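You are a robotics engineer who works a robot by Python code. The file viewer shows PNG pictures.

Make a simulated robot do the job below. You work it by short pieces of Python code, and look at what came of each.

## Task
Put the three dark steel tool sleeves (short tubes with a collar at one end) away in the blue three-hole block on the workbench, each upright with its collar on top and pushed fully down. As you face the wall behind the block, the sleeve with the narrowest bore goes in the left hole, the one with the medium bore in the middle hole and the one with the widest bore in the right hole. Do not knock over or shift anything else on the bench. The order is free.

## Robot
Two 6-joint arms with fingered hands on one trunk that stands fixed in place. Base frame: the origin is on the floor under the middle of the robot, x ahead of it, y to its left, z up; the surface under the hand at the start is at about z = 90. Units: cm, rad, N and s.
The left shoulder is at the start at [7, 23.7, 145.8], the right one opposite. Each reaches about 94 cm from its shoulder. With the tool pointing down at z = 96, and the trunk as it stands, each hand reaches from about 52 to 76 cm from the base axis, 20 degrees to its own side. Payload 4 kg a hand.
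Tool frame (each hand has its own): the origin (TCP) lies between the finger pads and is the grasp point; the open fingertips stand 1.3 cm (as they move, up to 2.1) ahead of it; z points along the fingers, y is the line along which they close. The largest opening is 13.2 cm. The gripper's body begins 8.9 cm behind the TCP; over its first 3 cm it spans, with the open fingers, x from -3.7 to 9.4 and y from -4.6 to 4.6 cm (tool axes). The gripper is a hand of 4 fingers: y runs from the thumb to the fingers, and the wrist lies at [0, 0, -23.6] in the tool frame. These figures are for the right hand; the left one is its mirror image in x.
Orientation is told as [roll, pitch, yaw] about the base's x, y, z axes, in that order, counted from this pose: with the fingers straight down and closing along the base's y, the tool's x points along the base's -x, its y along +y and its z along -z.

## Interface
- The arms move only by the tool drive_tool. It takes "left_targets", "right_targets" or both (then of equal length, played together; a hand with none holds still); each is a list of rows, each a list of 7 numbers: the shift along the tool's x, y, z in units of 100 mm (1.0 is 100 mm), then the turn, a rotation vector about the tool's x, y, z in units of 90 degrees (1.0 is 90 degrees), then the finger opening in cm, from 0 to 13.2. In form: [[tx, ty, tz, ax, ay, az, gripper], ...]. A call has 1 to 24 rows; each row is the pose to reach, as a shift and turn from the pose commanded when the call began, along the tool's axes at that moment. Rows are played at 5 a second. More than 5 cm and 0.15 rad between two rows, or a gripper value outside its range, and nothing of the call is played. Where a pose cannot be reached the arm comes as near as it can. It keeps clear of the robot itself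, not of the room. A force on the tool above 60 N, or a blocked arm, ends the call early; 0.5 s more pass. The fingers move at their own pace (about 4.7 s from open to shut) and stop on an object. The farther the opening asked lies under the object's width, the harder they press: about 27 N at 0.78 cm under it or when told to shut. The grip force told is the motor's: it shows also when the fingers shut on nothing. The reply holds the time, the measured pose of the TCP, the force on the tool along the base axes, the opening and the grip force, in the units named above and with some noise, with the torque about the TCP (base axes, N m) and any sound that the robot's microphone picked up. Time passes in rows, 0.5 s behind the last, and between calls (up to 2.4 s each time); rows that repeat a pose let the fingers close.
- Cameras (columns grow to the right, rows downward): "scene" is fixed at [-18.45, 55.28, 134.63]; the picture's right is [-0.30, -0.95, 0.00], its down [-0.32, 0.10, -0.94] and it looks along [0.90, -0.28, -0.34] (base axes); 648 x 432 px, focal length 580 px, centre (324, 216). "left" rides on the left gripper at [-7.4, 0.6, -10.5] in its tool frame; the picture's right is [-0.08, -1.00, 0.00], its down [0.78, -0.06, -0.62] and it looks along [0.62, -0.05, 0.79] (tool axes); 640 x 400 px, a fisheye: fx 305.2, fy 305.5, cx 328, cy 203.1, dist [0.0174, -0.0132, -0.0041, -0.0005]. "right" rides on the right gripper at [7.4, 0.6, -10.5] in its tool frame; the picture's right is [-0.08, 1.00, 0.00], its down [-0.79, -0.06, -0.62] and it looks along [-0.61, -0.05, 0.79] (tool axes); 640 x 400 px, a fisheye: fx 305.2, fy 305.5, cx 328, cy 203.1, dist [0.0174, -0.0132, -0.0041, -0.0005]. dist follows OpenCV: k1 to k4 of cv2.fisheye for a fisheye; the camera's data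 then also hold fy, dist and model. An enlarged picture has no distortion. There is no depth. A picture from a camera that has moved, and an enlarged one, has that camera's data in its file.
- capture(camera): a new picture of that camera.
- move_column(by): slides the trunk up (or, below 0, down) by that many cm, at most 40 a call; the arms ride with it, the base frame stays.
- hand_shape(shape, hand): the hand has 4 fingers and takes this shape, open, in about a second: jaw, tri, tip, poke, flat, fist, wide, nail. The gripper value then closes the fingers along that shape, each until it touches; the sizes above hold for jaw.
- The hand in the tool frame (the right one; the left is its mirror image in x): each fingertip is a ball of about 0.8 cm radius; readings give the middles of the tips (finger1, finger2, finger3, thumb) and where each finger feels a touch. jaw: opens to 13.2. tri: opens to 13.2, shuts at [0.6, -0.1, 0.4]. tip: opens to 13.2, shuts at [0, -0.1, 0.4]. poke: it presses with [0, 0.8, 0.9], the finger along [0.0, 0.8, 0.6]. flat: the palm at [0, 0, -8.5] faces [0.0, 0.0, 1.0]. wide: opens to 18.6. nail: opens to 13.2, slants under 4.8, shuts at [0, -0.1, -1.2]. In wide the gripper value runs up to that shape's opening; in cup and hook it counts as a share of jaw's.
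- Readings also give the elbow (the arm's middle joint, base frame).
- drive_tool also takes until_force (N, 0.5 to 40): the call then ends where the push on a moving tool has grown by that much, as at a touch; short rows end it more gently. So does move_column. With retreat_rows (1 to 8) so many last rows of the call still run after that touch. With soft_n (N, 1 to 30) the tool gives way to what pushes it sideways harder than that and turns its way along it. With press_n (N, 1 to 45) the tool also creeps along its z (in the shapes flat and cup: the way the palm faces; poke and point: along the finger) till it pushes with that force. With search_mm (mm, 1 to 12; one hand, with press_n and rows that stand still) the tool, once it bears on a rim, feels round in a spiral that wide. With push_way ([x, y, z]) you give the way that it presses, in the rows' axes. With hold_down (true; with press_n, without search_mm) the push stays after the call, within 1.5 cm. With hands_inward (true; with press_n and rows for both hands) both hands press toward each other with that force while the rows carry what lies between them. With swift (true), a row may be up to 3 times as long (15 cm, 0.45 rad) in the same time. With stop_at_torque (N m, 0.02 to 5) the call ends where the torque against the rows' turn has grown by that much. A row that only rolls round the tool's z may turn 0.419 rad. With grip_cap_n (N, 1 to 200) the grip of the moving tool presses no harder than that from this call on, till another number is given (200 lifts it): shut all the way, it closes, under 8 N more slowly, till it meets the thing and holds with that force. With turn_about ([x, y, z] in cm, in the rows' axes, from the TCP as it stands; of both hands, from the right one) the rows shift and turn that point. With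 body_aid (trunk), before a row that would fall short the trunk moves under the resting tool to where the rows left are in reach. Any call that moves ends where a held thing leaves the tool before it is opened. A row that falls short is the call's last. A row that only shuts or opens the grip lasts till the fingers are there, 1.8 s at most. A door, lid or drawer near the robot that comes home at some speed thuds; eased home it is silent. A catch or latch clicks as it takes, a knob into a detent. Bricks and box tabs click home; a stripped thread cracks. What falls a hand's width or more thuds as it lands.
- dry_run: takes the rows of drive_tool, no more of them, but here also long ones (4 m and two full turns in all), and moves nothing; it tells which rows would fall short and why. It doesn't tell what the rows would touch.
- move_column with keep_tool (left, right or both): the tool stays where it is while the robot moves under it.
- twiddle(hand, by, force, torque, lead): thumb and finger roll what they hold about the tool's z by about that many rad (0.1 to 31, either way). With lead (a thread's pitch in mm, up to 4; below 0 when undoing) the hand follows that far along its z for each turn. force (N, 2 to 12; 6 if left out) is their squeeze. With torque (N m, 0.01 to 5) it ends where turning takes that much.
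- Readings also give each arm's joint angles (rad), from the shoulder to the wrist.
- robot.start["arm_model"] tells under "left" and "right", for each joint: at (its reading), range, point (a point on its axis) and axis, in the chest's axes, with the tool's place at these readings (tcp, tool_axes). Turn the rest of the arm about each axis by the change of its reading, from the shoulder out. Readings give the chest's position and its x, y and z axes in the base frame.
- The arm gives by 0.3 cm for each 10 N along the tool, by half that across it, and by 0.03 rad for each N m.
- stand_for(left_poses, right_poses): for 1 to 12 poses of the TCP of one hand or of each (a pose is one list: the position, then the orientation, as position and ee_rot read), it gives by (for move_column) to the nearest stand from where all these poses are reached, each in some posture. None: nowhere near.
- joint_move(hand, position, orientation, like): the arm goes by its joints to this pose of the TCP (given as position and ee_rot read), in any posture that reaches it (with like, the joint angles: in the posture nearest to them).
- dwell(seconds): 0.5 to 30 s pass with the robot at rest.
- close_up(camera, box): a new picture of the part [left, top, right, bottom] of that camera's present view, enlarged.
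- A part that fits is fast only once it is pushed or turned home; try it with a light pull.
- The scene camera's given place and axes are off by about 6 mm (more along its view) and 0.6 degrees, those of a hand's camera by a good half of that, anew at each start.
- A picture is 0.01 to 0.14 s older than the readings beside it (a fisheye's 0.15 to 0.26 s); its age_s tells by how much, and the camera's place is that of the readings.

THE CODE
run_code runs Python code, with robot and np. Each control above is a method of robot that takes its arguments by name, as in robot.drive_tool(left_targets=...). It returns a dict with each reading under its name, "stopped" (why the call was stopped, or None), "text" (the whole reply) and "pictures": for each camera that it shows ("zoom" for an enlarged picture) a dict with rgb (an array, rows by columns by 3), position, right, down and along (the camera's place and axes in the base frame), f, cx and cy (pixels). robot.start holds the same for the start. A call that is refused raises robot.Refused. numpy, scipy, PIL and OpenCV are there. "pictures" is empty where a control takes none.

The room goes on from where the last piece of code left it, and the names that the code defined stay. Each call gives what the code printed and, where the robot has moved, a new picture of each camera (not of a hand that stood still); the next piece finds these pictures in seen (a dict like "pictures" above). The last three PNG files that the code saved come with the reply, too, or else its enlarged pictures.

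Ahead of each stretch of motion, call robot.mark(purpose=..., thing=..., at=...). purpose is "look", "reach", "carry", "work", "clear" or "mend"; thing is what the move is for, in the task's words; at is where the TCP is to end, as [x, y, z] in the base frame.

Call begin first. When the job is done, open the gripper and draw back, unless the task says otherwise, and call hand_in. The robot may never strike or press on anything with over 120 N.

Request:
begin()

```text
The code runs in /workdir/runs/start0.
time_s: 0.0
left_position: [42.18, 51.6, 111.21]
left_ee_rot: [0.001, -0.001, -0.001]
left_wrist_force: [0.0, 0.4, -0.2]
left_moment: [0.05, 0.01, -0.04]
left_gripper_width: 13.17
left_gripper_force: 0.2
left_shape: jaw
left_fingertips: [[-2.27, 7.43, 0.51], [0.08, 7.25, 0.57], [2.34, 7.44, 0.45], [0.0, -7.63, 0.35]]
left_joint angles: [-0.225, 1.475, 0.0, 1.888, -1.733, 1.388, -1.248]
left_elbow: [9.31, 59.16, 141.73]
right_position: [69.73, -23.64, 111.09]
right_ee_rot: [-0.001, 0.001, -0.001]
right_wrist_force: [-1.1, -0.5, 0.8]
right_moment: [0.02, -0.01, 0.02]
right_gripper_width: 13.21
right_gripper_force: 0.0
right_shape: jaw
right_fingertips: [[2.37, 7.44, 0.51], [0.12, 7.35, 0.52], [-2.33, 7.44, 0.54], [-0.01, -7.56, 0.45]]
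right_joint angles: [0.89, 0.0, 0.0, 1.044, 0.0, -1.934, -1.571]
right_elbow: [36.87, -23.6, 125.62]
trunk travel left (down, up): [-94.0, 0.0]
chest position: [0.08, 0.09, 145.73]
chest axes: [[1.0, 0.0, -0.0003], [0.0, 1.0, -0.0001], [0.0003, 0.0001, 1.0]]
at 0 s; pictures: scene, right, left
```

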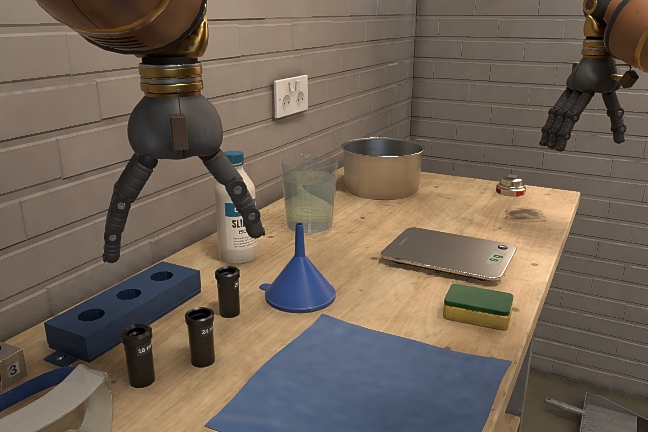

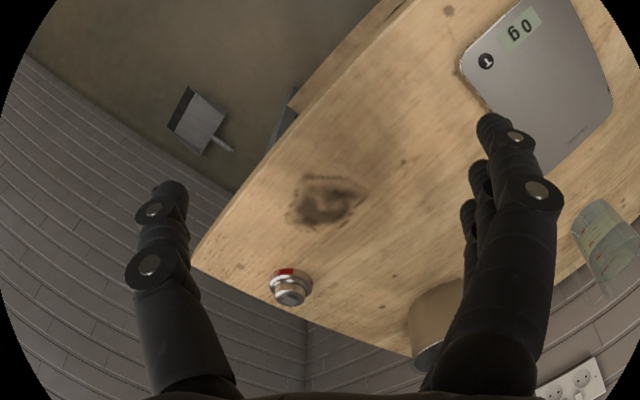

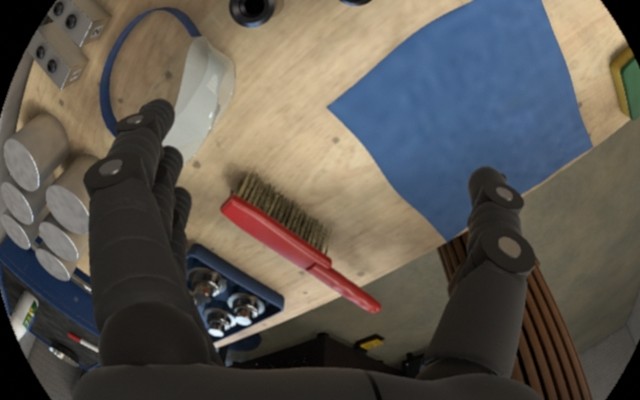

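```python
import json
print({k:v for k,v in robot.start.items() if k not in('pictures','text')})
for k,p in robot.start['pictures'].items():
    print(k,{a:(b if a!='rgb' else b.shape) for a,b in p.items()})
from PIL import Image
z1=robot.close_up(camera='scene',box=[100,250,280,400])['pictures']['zoom']
Image.fromarray(z1['rgb']).save('z1.png')
z2=robot.close_up(camera='scene',box=[30,240,220,380])['pictures']['zoom']
Image.fromarray(z2['rgb']).save('z2.png')
print({a:(b if a!='rgb' else b.shape) for a,b in z1.items()})
print({a:(b if a!='rgb' else b.shape) for a,b in z2.items()})
```

```text
{'stopped': None, 'time_s': 0.0, 'left_position': [42.18, 51.6, 111.21], 'left_ee_rot': [0.001, -0.001, -0.001], 'left_wrist_force': [0.0, 0.4, -0.2], 'left_moment': [0.05, 0.01, -0.04], 'left_gripper_width': 13.17, 'left_gripper_force': 0.2, 'left_shape': 'jaw', 'left_fingertips': [[-2.27, 7.43, 0.51], [0.08, 7.25, 0.57], [2.34, 7.44, 0.45], [0.0, -7.63, 0.35]], 'left_joint angles': [-0.225, 1.475, 0.0, 1.888, -1.733, 1.388, -1.248], 'left_elbow': [9.31, 59.16, 141.73], 'right_position': [69.73, -23.64, 111.09], 'right_ee_rot': [-0.001, 0.001, -0.001], 'right_wrist_force': [-1.1, -0.5, 0.8], 'right_moment': [0.02, -0.01, 0.02], 'right_gripper_width': 13.21, 'right_gripper_force': 0.0, 'right_shape': 'jaw', 'right_fingertips': [[2.37, 7.44, 0.51], [0.12, 7.35, 0.52], [-2.33, 7.44, 0.54], [-0.01, -7.56, 0.45]], 'right_joint angles': [0.89, 0.0, 0.0, 1.044, 0.0, -1.934, -1.571], 'right_elbow': [36.87, -23.6, 125.62], 'trunk travel left (down, up)': [-94.0, 0.0], 'chest position': [0.08, 0.09, 145.73], 'chest axes': [[1.0, 0.0, -0.0003], [0.0, 1.0, -0.0001], [0.0003, 0.0001, 1.0]], 'arm_model': {'left': {'at': [-0.22462, 1.47428, 0.0, 1.88897, -1.73329, 1.38771, -1.24826], 'range': [[-1.15192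, 2.96706], [-0.40143, 2.56563], [0.0, 0.0], [0.03491, 2.51327], [-2.86234, 2.86234], [-2.00713, 2.00713], [-3.00197, 3.00197]], 'point': [[6.95, 16.36, 0.03], [6.95, 23.65, 0.03], [6.72, 34.36, -0.98], [9.23, 59.33, -4.03], [20.32, 58.88, -6.51], [41.98, 51.65, -10.74], [41.98, 51.65, -16.24]], 'axis': [[0.0, -1.0, -0.0001], [0.975, 0.0, -0.2224], [0.0, 0.0, 0.0], [-0.2214, -0.0963, -0.9704], [-0.9327, 0.3114, 0.1819], [0.3167, 0.9485, 0.0004], [-0.0003, -0.0003, 1.0]], 'slides': [False, False, False, False, False, False, False], 'tcp': [41.99, 51.65, -34.37], 'tool_axes': [[-1.0, -0.0003, -0.0003], [-0.0003, 1.0, 0.0003], [0.0003, 0.0003, -1.0]]}, 'right': {'at': [0.88959, 0.0, 0.0, 1.04371, -0.00017, -1.93313, -1.5708], 'range': [[-1.15192, 2.96706], [-0.40143, 2.56563], [0.0, 0.0], [0.03491, 2.51327], [-2.86234, 2.86234], [-2.00713, 2.00713], [-3.00197, 3.00197]], 'point': [[6.95, -16.4, 0.03], [6.95, -23.69, 0.03], [15.31, -23.69, -6.74], [36.77, -23.69, -20.11], [48.1, -23.69, -19.15], [69.81, -23.69, -10.91], [69.82, -23.69, -16.41]], 'axis': [[0.0, -1.0, -0.0001], [-0.6295, 0.0001, -0.777], [0.0, 0.0, 0.0], [0.0, -1.0, -0.0001], [0.9349, -0.0001, 0.3549], [-0.0001, -1.0, 0.0], [0.0004, 0.0, -1.0]], 'slides': [False, False, False, False, False, False, False], 'tcp': [69.82, -23.69, -34.54], 'tool_axes': [[-1.0, 0.0, -0.0004], [0.0, 1.0, 0.0], [0.0004, 0.0, -1.0]]}}}
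scene {'position': array([-18.45,  55.28, 134.63]), 'right': array([-0.2982, -0.9545,  0.    ]), 'down': array([-0.3227,  0.1008, -0.9411]), 'along': array([ 0.8983, -0.2807, -0.338 ]), 'f': 580.0, 'cx': 324.0, 'cy': 216.0, 'age_s': 0.037, 'rgb': (432, 648, 3)}
right {'position': array([ 62.29, -23.  , 121.71]), 'right': array([0.0779, 0.997 , 0.0014]), 'down': array([ 0.7859, -0.0623,  0.6152]), 'along': array([ 0.6134, -0.0469, -0.7884]), 'f': 305.2, 'cx': 328.0, 'cy': 203.1, 'fy': 305.5, 'dist': array([ 0.0174, -0.0132, -0.0041, -0.0005]), 'model': 'fisheye', 'age_s': 0.188, 'rgb': (400, 640, 3)}
left {'position': array([ 49.36,  52.2 , 121.64]), 'right': array([ 7.680e-02, -9.971e-01,  5.000e-04]), 'down': array([-0.7849, -0.0602,  0.6166]), 'along': array([-0.6148, -0.0477, -0.7872]), 'f': 305.2, 'cx': 328.0, 'cy': 203.1, 'fy': 305.5, 'dist': array([ 0.0174, -0.0132, -0.0041, -0.0005]), 'model': 'fisheye', 'age_s': 0.248, 'rgb': (400, 640, 3)}
{'position': array([-18.45,  55.28, 134.63]), 'right': array([-0.2982, -0.9545,  0.    ]), 'down': array([-0.3227,  0.1008, -0.9411]), 'along': array([ 0.8983, -0.2807, -0.338 ]), 'f': 1670.3, 'cx': 709.9, 'cy': -97.9, 'age_s': 0.037, 'rgb': (432, 648, 3)}
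{'position': array([-18.45,  55.28, 134.63]), 'right': array([-0.2982, -0.9545,  0.    ]), 'down': array([-0.3227,  0.1008, -0.9411]), 'along': array([ 0.8983, -0.2807, -0.338 ]), 'f': 1789.6, 'cx': 938.1, 'cy': -74.1, 'age_s': 0.037, 'rgb': (432, 648, 3)}
at 0 s; pictures: z1.png, z2.png
```

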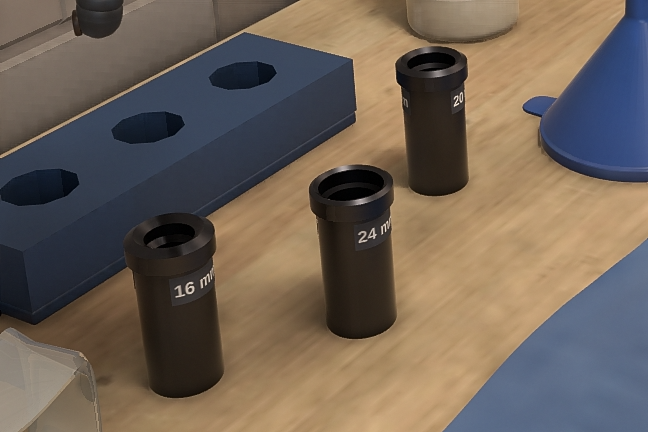

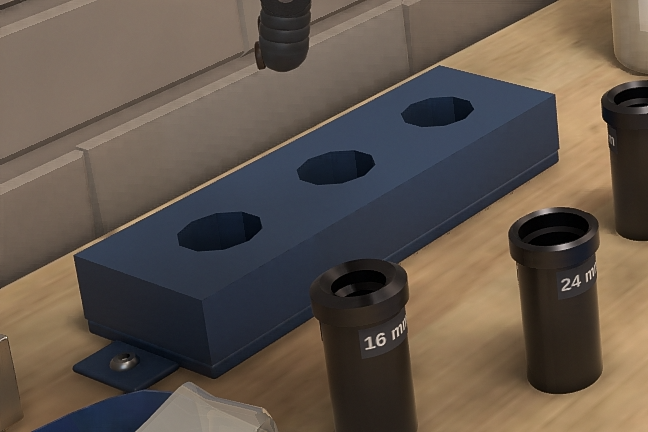

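```python
import cv2
def ray(p,u,v):
    if p.get('model')=='fisheye':
        K=np.array([[p['f'],0,p['cx']],[0,p['fy'],p['cy']],[0,0,1]])
        xy=cv2.fisheye.undistortPoints(np.array([[[u,v]]],float),K,np.array(p['dist'],float))[0,0]
    else:
        xy=[(u-p['cx'])/p['f'],(v-p['cy'])/p['f']]
    d=xy[0]*np.array(p['right'])+xy[1]*np.array(p['down'])+np.array(p['along'])
    return d/np.linalg.norm(d)
def onz(p,u,v,z):
    d=ray(p,u,v);o=np.array(p['position']);return o+d*(z-o[2])/d[2]
def proj(p,P):
    P=np.atleast_2d(P)-np.array(p['position'])
    c=np.stack([P@p['right'],P@p['down'],P@p['along']],1)
    if p.get('model')=='fisheye':
        K=np.array([[p['f'],0,p['cx']],[0,p['fy'],p['cy']],[0,0,1]])
        r=np.hypot(c[:,0],c[:,1]);th=np.arctan2(r,c[:,2]);k=p['dist']
        td=th*(1+k[0]*th**2+k[1]*th**4+k[2]*th**6+k[3]*th**8)
        return np.stack([p['f']*td*c[:,0]/r+p['cx'],p['fy']*td*c[:,1]/r+p['cy']],1)
    return np.stack([p['f']*c[:,0]/c[:,2]+p['cx'],p['f']*c[:,1]/c[:,2]+p['cy']],1)
def zoom(cam,box,name=None,s=1.5):
    z=robot.close_up(camera=cam,box=box)['pictures']['zoom']
    if name: 
        im=Image.fromarray(z['rgb'])
        im.save(name)
    return z
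za=zoom('scene',[100,315,208,392],'a.png')
zb=zoom('scene',[170,260,278,372],'b.png')
zc=zoom('scene',[70,260,184,336],'c.png')
for z in (za,zb,zc): print(z['f'],z['cx'],z['cy'],z['rgb'].shape)
for n,(u,v) in dict(s16=(187,377),s24=(362,319),s20=(439,181)).items():
    print(n,onz(z1,u,v,90))
for (u,v) in [(215,378),(559,160),(88,332)]:
    print(onz(z2,u,v,90))
```

```text
3253.8 1277.8 -555.4 (432, 648, 3)
2237.0 709.7 -169.7 (432, 648, 3)
3296.7 1443.8 -250.1 (432, 648, 3)
s16 [47.87173366 58.72710157 90.        ]
s24 [50.09389297 50.86044315 90.        ]
s20 [62.02162406 45.4496079  90.        ]
[54.20390117 65.39104489 90.        ]
[70.52381993 48.95797485 90.        ]
[59.77387413 71.10585136 90.        ]
at 0 s; pictures: a.png, b.png, c.png
```

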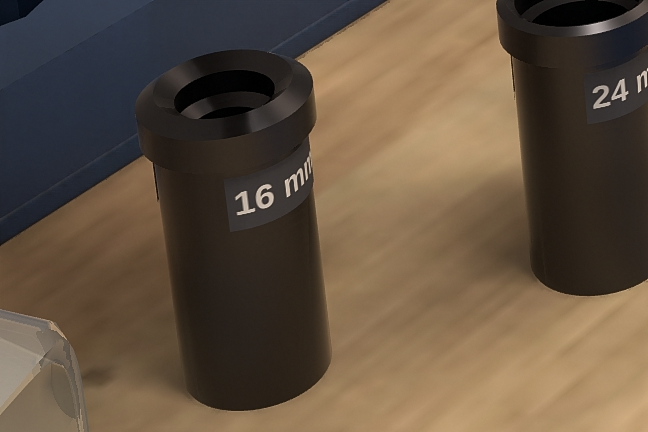

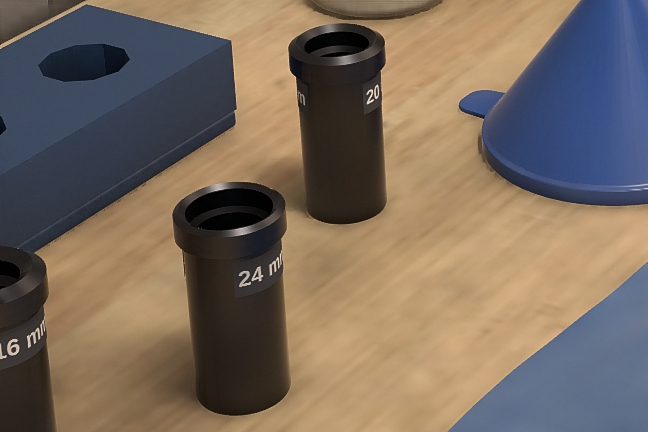

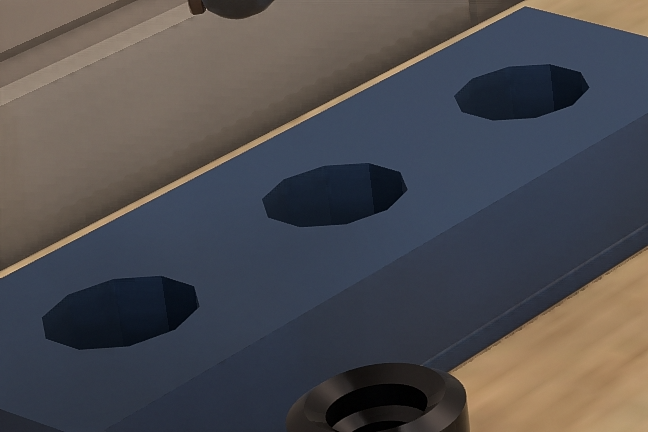

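```python
def height(p,base,u,v):
    # z on the vertical through base closest to ray
    d=ray(p,u,v);o=np.array(p['position'])
    t=((base[:2]-o[:2])@d[:2])/(d[:2]@d[:2]);P=o+t*d
    return P
b=onz(z2,215,378,90);print(height(z2,b,203,300))
b=onz(z2,559,160,90);print(height(z2,b,556,94))
for n,(p,ub,ut) in dict(s16=(za,(258,375),(225,94)),s24=(zb,(243,391),(229,208)),s20=(zb,(346,205),(337,44))).items():
    b=onz(p,*ub,90);t=height(p,b,*ut);print(n,b,t,np.linalg.norm(t-p['position']), (t-p['position'])@p['along'])
H=94.5
for u,v in [(121,312.5),(335,195),(521.5,92.5)]:
    print(onz(zc,u,v,H))
for u,v in [(203,300),(556,94),(441,66),(74,256)]:
    print(onz(z2,u,v,H))
pl=robot.capture(camera='left')['pictures']['left']
zl=zoom('left',[200,0,400,120],'l.png')
print({a:(b if a!='rgb' else b.shape) for a,b in zl.items()})
```

```text
[54.20627695 65.37394398 93.87672482]
[70.51531888 48.84052757 93.91253543]
s16 [47.67435301 58.75575879 90.        ] [47.67673706 58.70979409 97.25690396] 76.03457863664961 71.07101115493298
s24 [49.95712528 50.9016824  90.        ] [49.9548823  50.86691522 97.19146467] 78.10471924409613 75.34108361421609
s20 [61.93679766 45.49833085 90.        ] [61.93212984 45.46012169 97.12732624] 89.24218367141002 87.63961080580319
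[59.04730933 64.89751854 94.5       ]
[63.95892021 59.93467371 94.5       ]
[68.86247169 54.98631611 94.5       ]
[53.0950815  65.21956854 94.5       ]
[69.23174258 48.93343517 94.5       ]
[74.72798243 54.53175954 94.5       ]
[58.63942409 70.87176639 94.5       ]
{'position': array([ 49.36,  52.2 , 121.64]), 'right': array([ 7.680e-02, -9.971e-01,  5.000e-04]), 'down': array([-0.7849, -0.0602,  0.6166]), 'along': array([-0.6148, -0.0477, -0.7872]), 'f': 787.1, 'cx': 417.2, 'cy': 760.4, 'age_s': 0.248, 'rgb': (640, 640, 3)}
at 0 s; pictures: l.png
```

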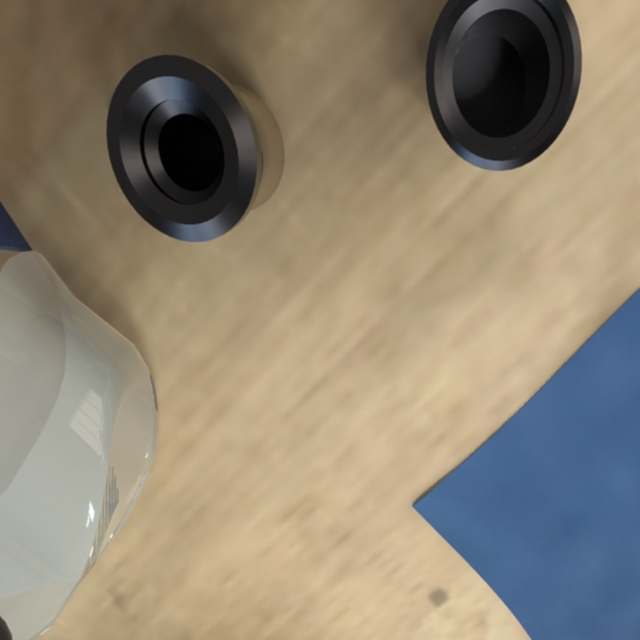

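```python
def tri(obs):
    A=np.zeros((3,3));b=np.zeros(3);L=[]
    for p,u,v in obs:
        d=ray(p,u,v);o=np.array(p['position']);M=np.eye(3)-np.outer(d,d);A+=M;b+=M@o;L.append((M,o))
    P=np.linalg.solve(A,b);return P,[round(float(np.linalg.norm(M@(P-o))),2) for M,o in L]
def topview(p,c,z,half=4,res=60):
    # orthographic resample; image up = +x, right = -y
    n=int(2*half*res);g=(np.arange(n)+.5)/res-half
    X=c[0]-g[:,None]+0*g[None,:];Y=c[1]-g[None,:]+0*g[:,None]
    uv=proj(p,np.stack([X.ravel(),Y.ravel(),np.full(n*n,z)],1)).reshape(n,n,2).astype(np.float32)
    return cv2.remap(p['rgb'],uv[...,0]-0.0,uv[...,1]-0.0,cv2.INTER_CUBIC)
def gam(im,g=0.55): return (255*(im/255.)**g).astype(np.uint8)
print(tri([(za,225,94),(zl,183,150)]))
print(tri([(zb,229,208),(zl,503,75)]))
ps=robot.start['pictures']['scene']
zz=zoom('scene',[180,390,243,432],'cloth.png')
print(zz['f'],zz['cx'],zz['cy'])
print(tri([(ps,205,426),(zl,412,504)]))
zl1=zoom('left',[215,0,295,50]);zl2=zoom('left',[320,0,400,30])
Image.fromarray(np.hstack([gam(zl1['rgb']),gam(zl2['rgb'])])).save('l.png')
Image.fromarray(gam(topview(zl,[48,55],97.2,8,50))).save('t.png')
```

```text
(array([48.81046171, 58.42849882, 96.52170763]), [0.35, 0.35])
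(array([50.81412041, 50.52876973, 96.73956155]), [0.28, 0.28])
5965.4 1481.1 -1789.7
(array([37.6528491 , 51.77939474, 89.44181152]), [0.28, 0.28])
at 0 s; pictures: cloth.png, l.png, t.png
```

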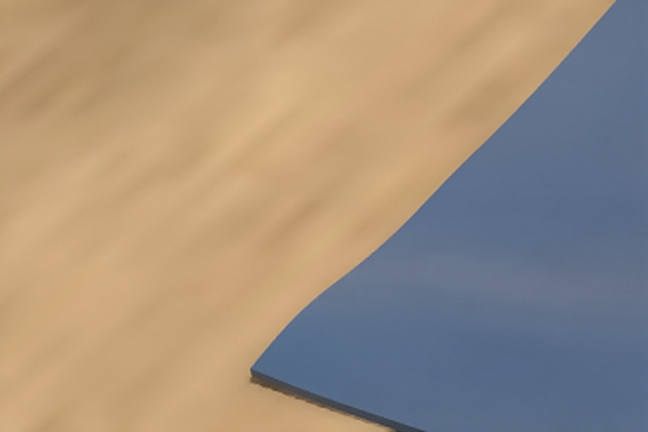

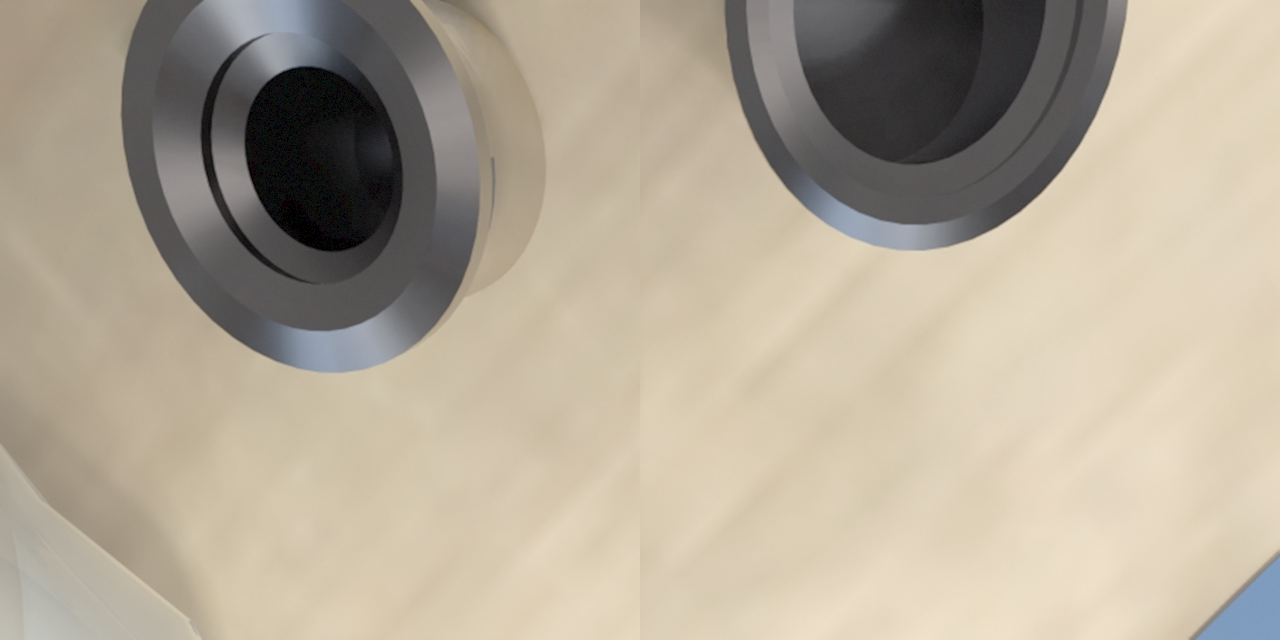

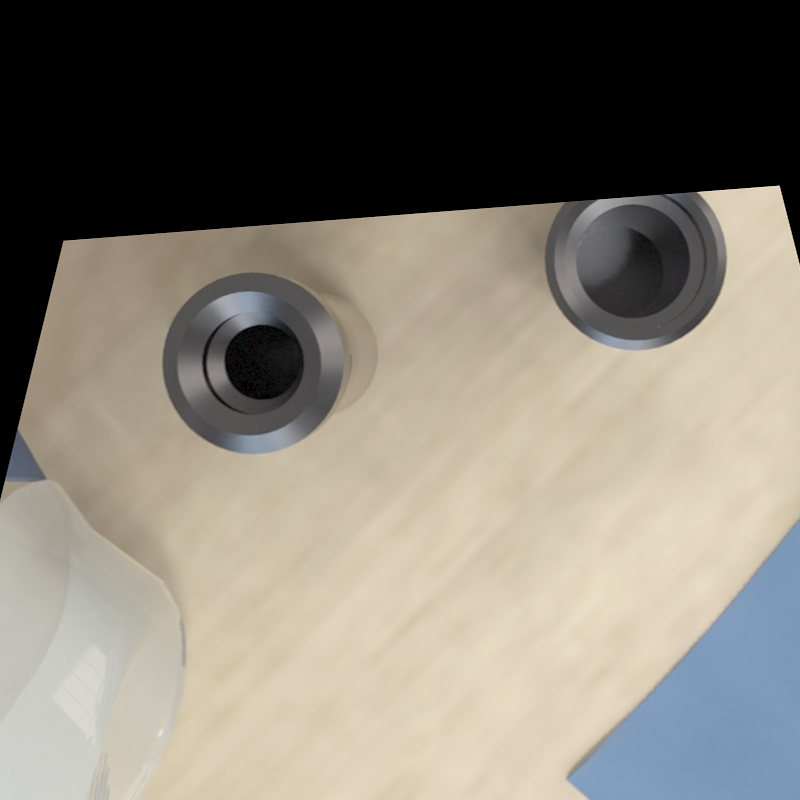

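```python
zs=zoom('scene',[255,65,330,125]);zr=zoom('right',[525,345,620,400])
Image.fromarray(zs['rgb']).save('a.png');Image.fromarray(zr['rgb']).save('b.png')
T=89.5
for n,(ub,ut) in dict(bottle=((238,252),(233,154)),funnel=((301,295),(299,224)),cup=((310,222),(309,162))).items():
    b=onz(ps,*ub,T);print(n,b,height(ps,b,*ut))
nw=np.array([.7071,.7071,0])
for u,v in [(0,272),(515,0)]:
    P=onz(zc,u,v,T);print('edge',P,P@nw)
for u,v in [(121,312.5),(335,195),(521.5,92.5)]:
    P=onz(zc,u,v,T+3.95);print(P,P@nw)
zh=zoom('scene',[20,0,330,280],'c.png')
```

```text
bottle [86.57125726 40.14827254 89.5       ] [ 86.56249496  40.08770558 109.1804426 ]
funnel [65.40161341 33.09958331 89.5       ] [ 65.43963948  33.24434842 102.1566735 ]
cup [98.63457497 21.97551688 89.5       ] [ 98.66280552  22.07508524 103.30417404]
edge [72.15345092 69.48405284 89.5       ] 100.15187890988294
edge [87.13737452 54.82410315 89.5       ] 100.38096085972472
[61.07502362 65.14916056 93.45      ] 89.25312063907789
[66.11514663 60.05646308 93.45      ] 89.21594522160599
[71.14699935 54.97863188 93.45      ] 89.18343384367424
at 0 s; pictures: a.png, b.png, c.png
```

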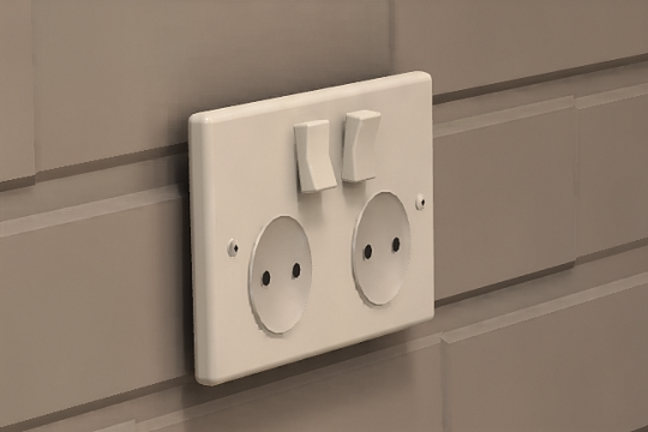

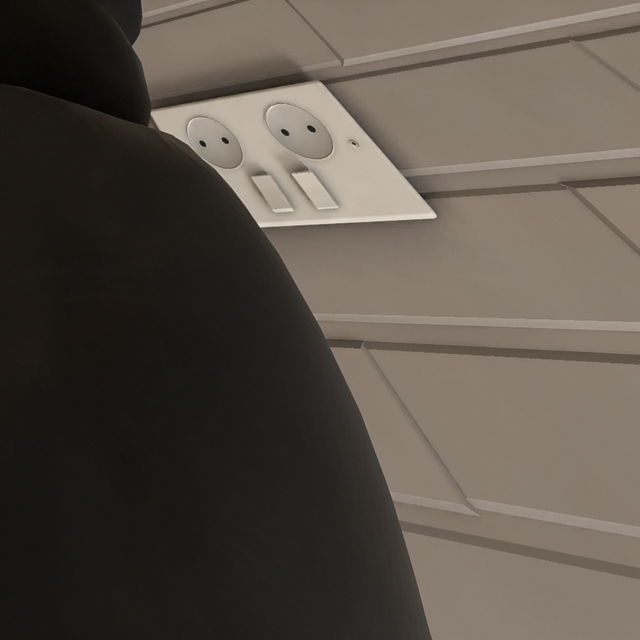

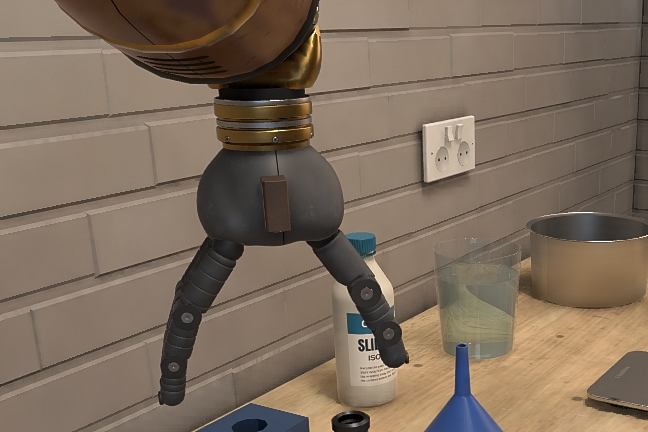

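```python
from scipy.spatial.transform import Rotation as Ro, Slerp
print(tri([(zs,233,247),(zr,354,143)]), tri([(zs,233,247),(zr,354,143)])[0]@nw)
R0=np.diag([-1.,1,-1])
def Rof(rpy): return Ro.from_euler('xyz',rpy).as_matrix()@R0
def Rty(tilt,yaw): return Rof([0,-np.radians(tilt),np.radians(yaw)])
print(Rty(35,30)[:,2])
cur=dict(p=np.array(robot.start['left_position']),R=Rof(robot.start['left_ee_rot']),g=13.2)
def row(p,R,g,c=None):
    c=c or cur
    return list(c['R'].T@(np.array(p)-c['p'])/10)+list(Ro.from_matrix(c['R'].T@R).as_rotvec()/(np.pi/2))+[float(g)]
S=dict(s16=np.array([48.8,58.1]),s24=np.array([50.8,50.3]),s20=np.array([62.9,44.8]))
Hh=dict(L=np.array([60.8,64.5]),M=np.array([65.8,59.4]),R=np.array([70.8,54.3]))
for tilt in (25,35):
  for yaw in (0,15,30,50):
    rows=[row([*v,z],Rty(tilt,yaw),6) for v in list(S.values())+list(Hh.values()) for z in (104,96.5)]
    r=robot.dry_run(left_targets=rows);print(tilt,yaw,r['text'])
```

```text
(array([114.22610417,  24.54788052, 114.46224138]), [0.16, 0.16]) 98.12708457046564
[ 0.49673176  0.28678822 -0.81915204]
25 0 left hand would fall short: row 1 (row 1: the arm can't take that pose from this posture; short by 9.7 cm and 0.367 rad; another posture of the arm reaches the last pose; with body_aid the robot looks for a place from which the rows are in reach)
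left fingertips at the last pose, as now bent (base frame): [[72.9, 61.8, 97.1], [70.8, 61.8, 96.1], [68.7, 61.8, 95.2], [70.8, 46.8, 96.2]]
25 15 left hand would fall short: row 1 (row 1: the arm can't take that pose from this posture; short by 10.5 cm and 0.454 rad; another posture of the arm reaches the last pose; with body_aid the robot looks for a place from which the rows are in reach)
left fingertips at the last pose, as now bent (base frame): [[70.9, 62.1, 97.1], [68.9, 61.6, 96.1], [66.9, 61.0, 95.2], [72.8, 47.1, 96.2]]
25 30 left hand would fall short: row 1, 5, 6, 12 (row 1: the arm can't take that pose from this posture; short by 9.3 cm and 0.541 rad; another posture of the arm reaches the last pose; with body_aid the robot looks for a place from which the rows are in reach)
left fingertips at the last pose, as now bent (base frame): [[68.9, 61.9, 97.1], [67.1, 60.9, 96.1], [65.3, 59.9, 95.2], [74.6, 47.9, 96.2]]
25 50 left hand would fall short: row 5, 6, 7, 9, 10, 11, 12 (row 5: joint 4 at its end (1 is at the shoulder); short by 15.3 cm and 0.017 rad; another posture of the arm reaches the last pose; with body_aid the robot looks for a place from which the rows are in reach)
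left fingertips at the last pose, as now bent (base frame): [[66.4, 60.9, 97.1], [65.1, 59.3, 96.1], [63.7, 57.7, 95.2], [76.6, 49.6, 96.2]]
35 0 left hand would fall short: row 1, 2, 3 (row 1: the arm can't take that pose from this posture; short by 11.4 cm and 0.593 rad; another posture of the arm reaches the last pose; with body_aid the robot looks for a place from which the rows are in reach)
left fingertips at the last pose, as now bent (base frame): [[72.8, 61.8, 97.5], [70.9, 61.8, 96.2], [69.0, 61.8, 94.9], [70.9, 46.8, 96.3]]
35 15 left hand would fall short: row 1, 2 (row 1: the arm can't take that pose from this posture; short by 11.1 cm and 0.628 rad; another posture of the arm reaches the last pose; with body_aid the robot looks for a place from which the rows are in reach)
left fingertips at the last pose, as now bent (base frame): [[70.8, 62.1, 97.5], [69.0, 61.6, 96.2], [67.2, 61.1, 94.9], [72.8, 47.1, 96.3]]
35 30 left hand would fall short: row 1, 2, 5, 6, 7, 11, 12 (row 1: the arm can't take that pose from this posture; short by 11.2 cm and 0.768 rad; another posture of the arm reaches the last pose; with body_aid the robot looks for a place from which the rows are in reach)
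left fingertips at the last pose, as now bent (base frame): [[68.8, 61.9, 97.5], [67.2, 60.9, 96.2], [65.5, 60.0, 94.9], [74.6, 47.9, 96.3]]
35 50 left hand would fall short: row 1, 2, 3, 4, 5, 6, 7, 8, 9, 10, 11, 12 (row 1: the arm can't take that pose from this posture; short by 11.0 cm and 0.995 rad; another posture of the arm reaches the last pose; with body_aid the robot looks for a place from which the rows are in reach)
left fingertips at the last pose, as now bent (base frame): [[66.3, 60.8, 97.5], [65.1, 59.4, 96.2], [63.9, 57.9, 94.9], [76.6, 49.7, 96.3]]
at 0 s; pictures: scene
```

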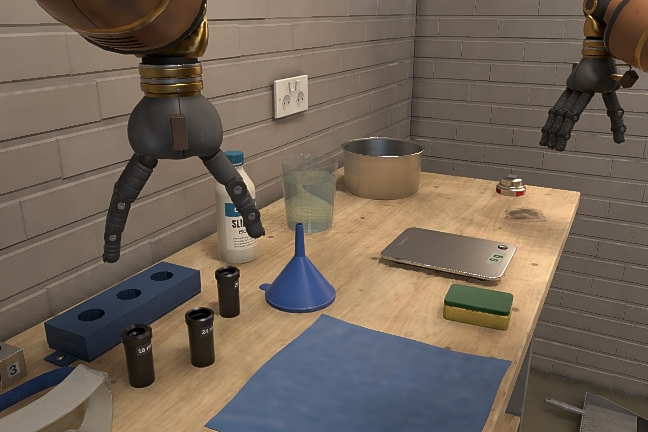

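```python
from scipy.optimize import least_squares
AM=robot.start['arm_model']['left']
q0=np.array(AM['at']);PT=np.array(AM['point']);AX=np.array(AM['axis']);RG=np.array(AM['range']);IDX=[0,1,3,4,5,6]
chest=np.array([0.08,0.09,145.73])
def fk(q,ch=None,pts=False):
    ch=chest if ch is None else ch
    R=np.eye(3);t=np.zeros(3);P=[]
    for i in IDX:
        P.append(R@PT[i]+t+ch)
        a=AX[i]/np.linalg.norm(AX[i]);th=q[i]-q0[i]
        K=np.array([[0,-a[2],a[1]],[a[2],0,-a[0]],[-a[1],a[0],0]]);Ri=np.eye(3)+np.sin(th)*K+(1-np.cos(th))*K@K
        t=t+R@(PT[i]-Ri@PT[i]);R=R@Ri
    out=(R@np.array(AM['tcp'])+t+ch,R@np.array(AM['tool_axes']).T)
    return out+(np.array(P),) if pts else out
def ik(p,R,qs,ch=None):
    def f(x):
        q=np.zeros(7);q[IDX]=x;pp,RR=fk(q,ch)
        return np.r_[pp-p,20*Ro.from_matrix(RR@R.T).as_rotvec()]
    x0=np.clip(np.array(qs)[IDX],RG[IDX,0]+1e-3,RG[IDX,1]-1e-3)
    s=least_squares(f,x0,bounds=(RG[IDX,0],RG[IDX,1]),max_nfev=60);q=np.zeros(7);q[IDX]=s.x
    return q,np.linalg.norm(s.fun)
np.set_printoptions(precision=2,suppress=True,linewidth=160)
rng=np.random.default_rng(0)
def allik(p,R,ch=None,n=14):
    out=[]
    for k in range(n):
        q,e=ik(p,R,q0 if k==0 else rng.uniform(RG[:,0],RG[:,1]),ch)
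        if e<0.05 and not any(np.abs(q-o).max()<0.05 for o in out): out.append(q)
    return out
for dz,tilt in((0,30),(-20,10)):
  ch=chest+[0,0,dz];print('dz',dz,'tilt',tilt)
  for n,v in {**S,**Hh}.items():
    for q in allik(np.r_[v,96.5],Rty(tilt,25),ch): print(n,q,fk(q,ch,True)[2][2])
```

```text
dz 0 tilt 30
s16 [-0.26  0.98  0.    1.67 -2.5   0.93 -0.91] [  4.89  53.45 125.57]
s24 [-0.16  0.75  0.    1.78 -2.71  1.14 -0.92] [  5.98  48.13 119.32]
s24 [-0.16  0.75  0.    1.78  0.43 -1.14  2.22] [  5.98  48.12 119.32]
s20 [ 0.24  0.39  0.    1.48  0.18 -1.25  1.99] [ 18.07  37.44 114.37]
L [ 0.31  0.72  0.    1.1  -2.54  1.   -1.41] [ 18.25  47.43 121.11]
L [ 0.31  0.72  0.    1.1   0.6  -1.    1.73] [ 18.25  47.43 121.11]
M [ 0.44  0.58  0.    1.04 -2.71  1.04 -1.39] [ 22.74  43.43 120.06]
M [ 0.44  0.58  0.    1.04  0.43 -1.04  1.75] [ 22.74  43.42 120.06]
R [ 0.58  0.45  0.    0.92  0.27 -1.04  1.77] [ 27.49  39.24 120.54]
dz -20 tilt 10
s16 [ 0.09  1.29  0.    1.72 -1.93  1.55 -1.  ] [ 11.01  58.21 116.25]
s16 [-0.4   1.85  0.    1.72 -1.47  0.99 -0.92] [ 13.74  58.21 133.6 ]
s16 [ 0.09  1.29  0.    1.72  1.21 -1.55  2.14] [ 11.    58.21 116.24]
s24 [ 0.27  0.98  0.    1.84 -2.19  1.85 -0.93] [ 15.47  53.51 107.4 ]
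s24 [ 0.27  0.98  0.    1.84  0.95 -1.85  2.21] [ 15.47  53.51 107.39]
s24 [-0.57  2.16  0.    1.84 -1.32  0.75 -0.73] [ 20.48  53.51 140.86]
s20 [ 0.68  0.48  0.    1.48 -2.77  2.   -1.22] [ 29.43  40.21 102.92]
s20 [ 0.68  0.48  0.    1.48  0.38 -2.    1.92] [ 29.43  40.21 102.92]
L [ 0.78  0.78  0.    1.05 -2.59  1.77 -1.52] [ 27.29  48.9  109.91]
L [ 0.78  0.78  0.    1.05  0.55 -1.77  1.62] [ 27.29  48.9  109.91]
L [-1.02  2.36  0.    1.05 -0.45  0.81 -1.57] [ 30.46  48.9  136.38]
L [-1.02  2.36  0.    1.05  2.69 -0.81  1.57] [ 30.46  48.9  136.38]
M [ 0.9   0.63  0.    0.96 -2.75  1.76 -1.5 ] [ 31.77  44.74 110.22]
M [-1.12  2.52  0.    0.96 -0.31  0.83 -1.54] [ 34.54  44.74 135.61]
M [ 0.9   0.63  0.    0.96  0.39 -1.76  1.64] [ 31.77  44.74 110.22]
R [ 1.03  0.49  0.    0.8   0.24 -1.71  1.66] [ 35.88  40.46 112.23]
at 0 s; pictures: none, as the robot has not moved
```

```python
qs=np.array([0.2,0.7,0,1.3,-2.5,1.0,-1.2])
for tilt in (25,32):
 for yaw in (-20,-10,0,10):
  print('tilt',tilt,'yaw',yaw)
  for n,v in {**S,**Hh}.items():
    o=[]
    for z in (95.5,105):
        q,e=ik(np.r_[v,z],Rty(tilt,yaw),qs);o.append(f"{q} {e:.2f}")
    print('  ',n,*o)
```

```text
tilt 25 yaw -20
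   s16 [-0.15  1.01  0.    1.4  -1.86  0.96 -2.17] 0.00 [-0.4   1.43  0.    1.59 -1.53  0.77 -2.01] 0.00
   s24 [-0.11  0.88  0.    1.57 -2.1   1.06 -1.97] 0.00 [-0.18  1.16  0.    1.76 -1.91  1.04 -1.78] 0.00
   s20 [ 0.32  0.53  0.    1.28 -2.43  1.26 -2.09] 0.00 [ 0.36  0.62  0.    1.48 -2.37  1.45 -1.96] 0.00
   L [ 0.63  0.73  0.    0.57 -2.17  1.15 -2.65] 0.00 [ 0.53  0.84  0.    0.92 -2.12  1.33 -2.42] 0.00
   M [ 0.73  0.62  0.    0.52 -2.31  1.12 -2.58] 0.00 [ 0.65  0.71  0.    0.89 -2.28  1.35 -2.37] 0.00
   R [ 0.98  0.51  0.    0.18 -2.45  0.98 -2.63] 0.02 [ 0.78  0.58  0.    0.79 -2.44  1.33 -2.34] 0.00
tilt 25 yaw -10
   s16 [-0.19  1.02  0.    1.47 -1.97  0.91 -1.9 ] 0.00 [-0.54  1.57  0.    1.65 -1.56  0.6  -1.69] 0.07
   s24 [-0.13  0.86  0.    1.62 -2.22  1.04 -1.73] 0.00 [-0.2   1.16  0.    1.81 -2.04  1.04 -1.52] 0.00
   s20 [ 0.3   0.51  0.    1.33 -2.53  1.24 -1.88] 0.00 [ 0.33  0.6   0.    1.53 -2.47  1.44 -1.76] 0.00
   L [ 0.52  0.74  0.    0.73 -2.2   1.11 -2.37] 0.00 [ 0.46  0.86  0.    1.02 -2.15  1.28 -2.18] 0.00
   M [ 0.63  0.62  0.    0.69 -2.36  1.1  -2.3 ] 0.00 [ 0.59  0.71  0.    0.99 -2.33  1.32 -2.13] 0.00
   R [ 0.78  0.5   0.    0.54 -2.5   1.05 -2.28] 0.00 [ 0.72  0.57  0.    0.9  -2.5   1.31 -2.11] 0.00
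tilt 25 yaw 0
   s16 [-0.21  1.01  0.    1.52 -2.1   0.9  -1.62] 0.00 [-0.54  1.57  0.    1.71 -1.77  0.61 -1.33] 0.16
   s24 [-0.14  0.84  0.    1.66 -2.35  1.06 -1.49] 0.00 [-0.19  1.13  0.    1.85 -2.17  1.09 -1.28] 0.00
   s20 [ 0.28  0.48  0.    1.37 -2.64  1.24 -1.67] 0.00 [ 0.33  0.57  0.    1.57 -2.57  1.46 -1.57] 0.00
   L [ 0.46  0.73  0.    0.85 -2.27  1.07 -2.1 ] 0.00 [ 0.42  0.86  0.    1.11 -2.22  1.25 -1.94] 0.00
   M [ 0.57  0.61  0.    0.8  -2.44  1.08 -2.04] 0.00 [ 0.55  0.7   0.    1.07 -2.41  1.3  -1.9 ] 0.00
   R [ 0.72  0.49  0.    0.66 -2.59  1.05 -2.02] 0.00 [ 0.68  0.56  0.    0.97 -2.58  1.3  -1.89] 0.00
tilt 25 yaw 10
   s16 [-0.21  0.99  0.    1.57 -2.24  0.93 -1.36] 0.00 [-0.49  1.51  0.    1.75 -1.97  0.71 -1.04] 0.00
   s24 [-0.13  0.8   0.    1.7  -2.47  1.11 -1.27] 0.00 [-0.16  1.07  0.    1.88 -2.3   1.17 -1.08] 0.00
   s20 [ 0.28  0.45  0.    1.4  -2.76  1.26 -1.47] 0.00 [ 0.33  0.53  0.    1.59 -2.69  1.48 -1.4 ] 0.00
   L [ 0.42  0.72  0.    0.92 -2.37  1.06 -1.84] 0.00 [ 0.39  0.85  0.    1.17 -2.31  1.25 -1.7 ] 0.00
   M [ 0.54  0.6   0.    0.87 -2.54  1.08 -1.8 ] 0.00 [ 0.53  0.69  0.    1.12 -2.5   1.3  -1.68] 0.00
   R [ 0.68  0.47  0.    0.73 -2.7   1.05 -1.77] 0.00 [ 0.66  0.54  0.    1.02 -2.68  1.31 -1.67] 0.00
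tilt 32 yaw -20
   s16 [-0.24  1.05  0.    1.4  -1.68  0.79 -2.27] 0.00 [-0.6   1.57  0.    1.57 -1.16  0.5  -2.24] 0.73
   s24 [-0.2   0.92  0.    1.58 -1.98  0.86 -2.02] 0.00 [-0.35  1.31  0.    1.78 -1.79  0.73 -1.78] 0.00
   s20 [ 0.25  0.56  0.    1.32 -2.32  1.11 -2.11] 0.00 [ 0.27  0.68  0.    1.53 -2.27  1.28 -1.95] 0.00
   L [ 0.54  0.76  0.    0.62 -1.98  1.08 -2.71] 0.00 [ 0.44  0.89  0.    0.96 -1.94  1.21 -2.46] 0.00
   M [ 0.63  0.65  0.    0.6  -2.13  1.06 -2.63] 0.00 [ 0.55  0.76  0.    0.95 -2.12  1.24 -2.38] 0.00
   R [ 0.78  0.54  0.    0.47 -2.27  1.01 -2.6 ] 0.00 [ 0.68  0.62  0.    0.89 -2.29  1.24 -2.35] 0.00
tilt 32 yaw -10
   s16 [-0.29  1.06  0.    1.49 -1.85  0.7  -1.95] 0.00 [-0.6   1.57  0.    1.64 -1.48  0.45 -1.78] 1.27
   s24 [-0.23  0.91  0.    1.65 -2.16  0.84 -1.72] 0.00 [-0.38  1.31  0.    1.84 -2.    0.72 -1.43] 0.00
   s20 [ 0.21  0.54  0.    1.39 -2.45  1.09 -1.88] 0.00 [ 0.24  0.65  0.    1.59 -2.4   1.27 -1.74] 0.00
   L [ 0.42  0.77  0.    0.8  -2.03  1.   -2.41] 0.00 [ 0.35  0.91  0.    1.09 -2.    1.13 -2.19] 0.00
   M [ 0.53  0.65  0.    0.78 -2.21  1.   -2.33] 0.00 [ 0.48  0.76  0.    1.07 -2.2   1.18 -2.13] 0.00
   R [ 0.66  0.53  0.    0.68 -2.36  0.98 -2.29] 0.00 [ 0.61  0.61  0.    1.   -2.37  1.2  -2.1 ] 0.00
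tilt 32 yaw 0
   s16 [-0.32  1.05  0.    1.55 -2.07  0.69 -1.59] 0.00 [-0.6   1.57  0.    1.71 -1.86  0.47 -1.25] 1.39
   s24 [-0.23  0.88  0.    1.7  -2.35  0.86 -1.44] 0.00 [-0.36  1.26  0.    1.9  -2.21  0.81 -1.14] 0.00
   s20 [ 0.2   0.5   0.    1.43 -2.61  1.09 -1.64] 0.00 [ 0.23  0.61  0.    1.64 -2.54  1.3  -1.53] 0.00
   L [ 0.34  0.77  0.    0.93 -2.14  0.94 -2.11] 0.00 [ 0.29  0.91  0.    1.18 -2.1   1.08 -1.91] 0.00
   M [ 0.46  0.64  0.    0.9  -2.33  0.96 -2.04] 0.00 [ 0.43  0.75  0.    1.16 -2.31  1.16 -1.87] 0.00
   R [ 0.59  0.52  0.    0.8  -2.49  0.96 -2.  ] 0.00 [ 0.57  0.6   0.    1.09 -2.49  1.19 -1.86] 0.00
tilt 32 yaw 10
   s16 [-0.32  1.02  0.    1.61 -2.29  0.73 -1.27] 0.00 [-0.6   1.57  0.    1.78 -2.16  0.54 -0.8 ] 1.08
   s24 [-0.22  0.82  0.    1.74 -2.53  0.93 -1.2 ] 0.00 [-0.3   1.16  0.    1.94 -2.38  0.96 -0.94] 0.00
   s20 [ 0.2   0.46  0.    1.46 -2.76  1.12 -1.43] 0.00 [ 0.24  0.56  0.    1.66 -2.69  1.34 -1.35] 0.00
   L [ 0.3   0.75  0.    1.02 -2.29  0.91 -1.82] 0.00 [ 0.26  0.9   0.    1.26 -2.24  1.07 -1.65] 0.00
   M [ 0.43  0.62  0.    0.98 -2.48  0.95 -1.76] 0.00 [ 0.41  0.73  0.    1.22 -2.45  1.16 -1.63] 0.00
   R [ 0.56  0.49  0.    0.87 -2.64  0.95 -1.73] 0.00 [ 0.55  0.57  0.    1.14 -2.63  1.19 -1.63] 0.00
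at 0 s; pictures: none, as the robot has not moved
```

```python
from scipy.interpolate import CubicSpline
RG_=Rty(25,5)
def plan(way,R,g,n,ease=True):
    # way: via points and end, smooth Bezier-like path through corners
    P=np.array([cur['p']]+[np.array(w,float) for w in way])
    for _ in range(3):
        if len(P)>2:
            Q=[P[0]]
            for i in range(1,len(P)-1):
                Q+= [0.75*P[i]+0.25*P[i-1],0.75*P[i]+0.25*P[i+1]]
            P=np.array(Q+[P[-1]])
    L=np.r_[0,np.cumsum(np.linalg.norm(np.diff(P,axis=0),axis=1))+1e-9*np.arange(1,len(P))]
    t=np.arange(1,n+1)/n;s=(0.5-0.5*np.cos(np.pi*t)) if ease else t
    sl=Slerp([0,1],Ro.from_matrix([cur['R'],R]))
    return [(np.array([np.interp(x*L[-1],L,P[:,k]) for k in range(3)]),sl(min(x,1)).as_matrix(),g) for x in s]
def show(r):
    print({k.replace('left_',''):v for k,v in r.items() if k not in('pictures','text') and not k.startswith('right') and 'axes' not in k})
def sync(r):
    cur['p']=np.array(r['left_position']);cur['R']=Rof(r['left_ee_rot'])
def play(pl,**kw):
    global last
    rows=[row(*x) for x in pl]
    r=robot.drive_tool(left_targets=rows,**kw);last=r
    cur.update(p=pl[-1][0].copy(),R=pl[-1][1].copy(),g=pl[-1][2])
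    if r['stopped'] or 'press_n' in kw: cur['p']=np.array(r['left_position'])
    show(r);return r
def dry(pl):
    t=robot.dry_run(left_targets=[row(*x) for x in pl])['text'];print(t);return 'short' not in t
goal=[47.6,58.0,100.8]
pl=plan([[47.0,56.0,107.0],goal],RG_,6.5,13)
if dry(pl):
    robot.mark(purpose='reach',thing='sleeve with the narrowest bore',at=goal)
    r=robot.hand_shape(shape='tip',hand='left');show(r)
    r=play(pl)
```

```text
every row is in reach
left fingertips at the last pose, as now bent (base frame): [[49.1, 65.6, 101.4], [47.0, 65.4, 100.5], [44.9, 65.3, 99.5], [48.3, 50.5, 100.6]]
{'stopped': None, 'time_s': 0.9, 'position': [42.17, 51.6, 111.22], 'ee_rot': [0.001, -0.001, -0.001], 'wrist_force': [-0.5, 1.0, 1.0], 'moment': [0.04, 0.01, 0.0], 'gripper_width': 13.18, 'gripper_force': 0.2, 'shape': 'tip', 'fingertips': [[-2.29, 9.89, -0.97], [0.08, 7.25, 0.57], [2.24, 9.88, -0.85], [-0.01, -7.6, 0.21]], 'joint angles': [-0.225, 1.475, 0.0, 1.888, -1.733, 1.388, -1.248], 'elbow': [9.31, 59.16, 141.73], 'trunk travel left (down, up)': [-94.0, 0.0], 'chest position': [0.08, 0.08, 145.73]}
{'stopped': None, 'time_s': 3.9, 'position': [47.41, 58.05, 100.98], 'ee_rot': [-0.003, -0.433, 0.088], 'wrist_force': [0.2, -0.6, -0.4], 'moment': [0.0, -0.01, -0.01], 'gripper_width': 6.5, 'gripper_force': 0.0, 'shape': 'tip', 'fingertips': [[-2.28, 10.3, -1.25], [-0.02, 4.01, 0.44], [2.32, 10.22, -1.3], [-0.03, -4.27, 0.34]], 'joint angles': [-0.429, 1.323, 0.0, 1.698, -2.002, 0.754, -1.274], 'elbow': [6.2, 58.45, 136.15], "left joints allow a turn about the tool's z of": [1.745, -4.189], 'trunk travel left (down, up)': [-94.0, 0.0], 'chest position': [0.08, 0.08, 145.7]}
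at 4 s; pictures: scene, left
```

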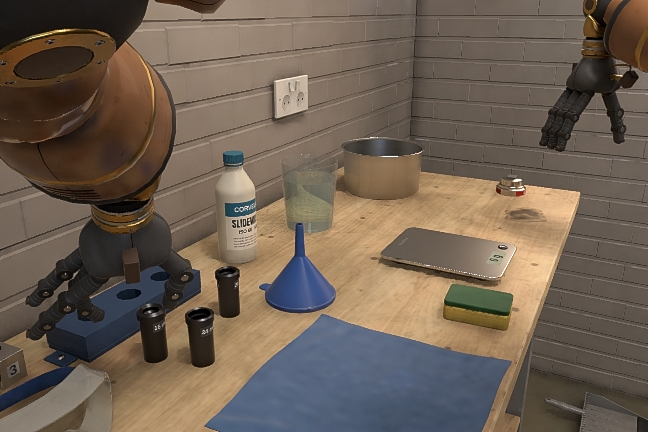

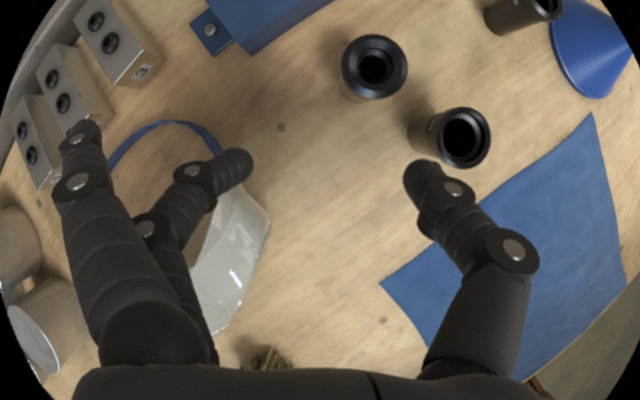

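```python
print(last['text'])
pl2=robot.capture(camera='left')['pictures']['left']
zl2=zoom('left',[320,10,510,190],'a.png')
zl3=zoom('left',[170,0,370,110],'b.png')
zs2=zoom('scene',[120,255,260,380],'c.png')
for z in (pl2,zl2,zl3,zs2): print({a:(b if a!='rgb' else b.shape) for a,b in z.items()})
```

```text
time_s: 3.9
left_position: [47.41, 58.05, 100.98]
left_ee_rot: [-0.003, -0.433, 0.088]
left_wrist_force: [0.2, -0.6, -0.4]
left_moment: [0.0, -0.01, -0.01]
left_gripper_width: 6.5
left_gripper_force: 0.0
left_shape: tip
left_fingertips: [[-2.28, 10.3, -1.25], [-0.02, 4.01, 0.44], [2.32, 10.22, -1.3], [-0.03, -4.27, 0.34]]
left_joint angles: [-0.429, 1.323, 0.0, 1.698, -2.002, 0.754, -1.274]
left_elbow: [6.2, 58.45, 136.15]
right_position: [69.73, -23.63, 111.05]
right_ee_rot: [-0.001, 0.001, -0.001]
right_wrist_force: [0.3, -0.6, 0.6]
right_moment: [0.02, 0.01, -0.02]
right_gripper_width: 13.21
right_gripper_force: 0.1
right_shape: jaw
right_fingertips: [[2.37, 7.44, 0.51], [0.12, 7.35, 0.52], [-2.33, 7.44, 0.54], [-0.01, -7.56, 0.45]]
right_joint angles: [0.89, 0.0, 0.0, 1.044, 0.0, -1.934, -1.571]
right_elbow: [36.87, -23.6, 125.62]
left joints allow a turn about the tool's z of: [1.745, -4.189]
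trunk travel left (down, up): [-94.0, 0.0]
chest position: [0.08, 0.08, 145.7]
chest axes: [[1.0, 0.0, -0.0004], [0.0, 1.0, -0.0001], [0.0004, 0.0001, 1.0]]
{'position': array([ 49.63,  58.86, 113.55]), 'right': array([ 0.16, -0.99,  0.04]), 'down': array([-0.96, -0.14,  0.23]), 'along': array([-0.22, -0.07, -0.97]), 'f': 305.2, 'cx': 328.0, 'cy': 203.1, 'fy': 305.5, 'dist': array([ 0.02, -0.01, -0.  , -0.  ]), 'model': 'fisheye', 'age_s': 0.254, 'rgb': (400, 640, 3)}
{'position': array([ 49.63,  58.86, 113.55]), 'right': array([ 0.16, -0.99,  0.04]), 'down': array([-0.96, -0.14,  0.23]), 'along': array([-0.22, -0.07, -0.97]), 'f': 764.8, 'cx': 23.1, 'cy': 663.1, 'age_s': 0.254, 'rgb': (640, 640, 3)}
{'position': array([ 49.63,  58.86, 113.55]), 'right': array([ 0.16, -0.99,  0.04]), 'down': array([-0.96, -0.14,  0.23]), 'along': array([-0.22, -0.07, -0.97]), 'f': 755.9, 'cx': 516.9, 'cy': 771.2, 'age_s': 0.254, 'rgb': (640, 640, 3)}
{'position': array([-18.45,  55.28, 134.63]), 'right': array([-0.3 , -0.95,  0.  ]), 'down': array([-0.32,  0.1 , -0.94]), 'along': array([ 0.9 , -0.28, -0.34]), 'f': 2004.4, 'cx': 787.1, 'cy': -134.8, 'age_s': 0.043, 'rgb': (432, 648, 3)}
at 4 s; pictures: a.png, b.png, c.png
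```

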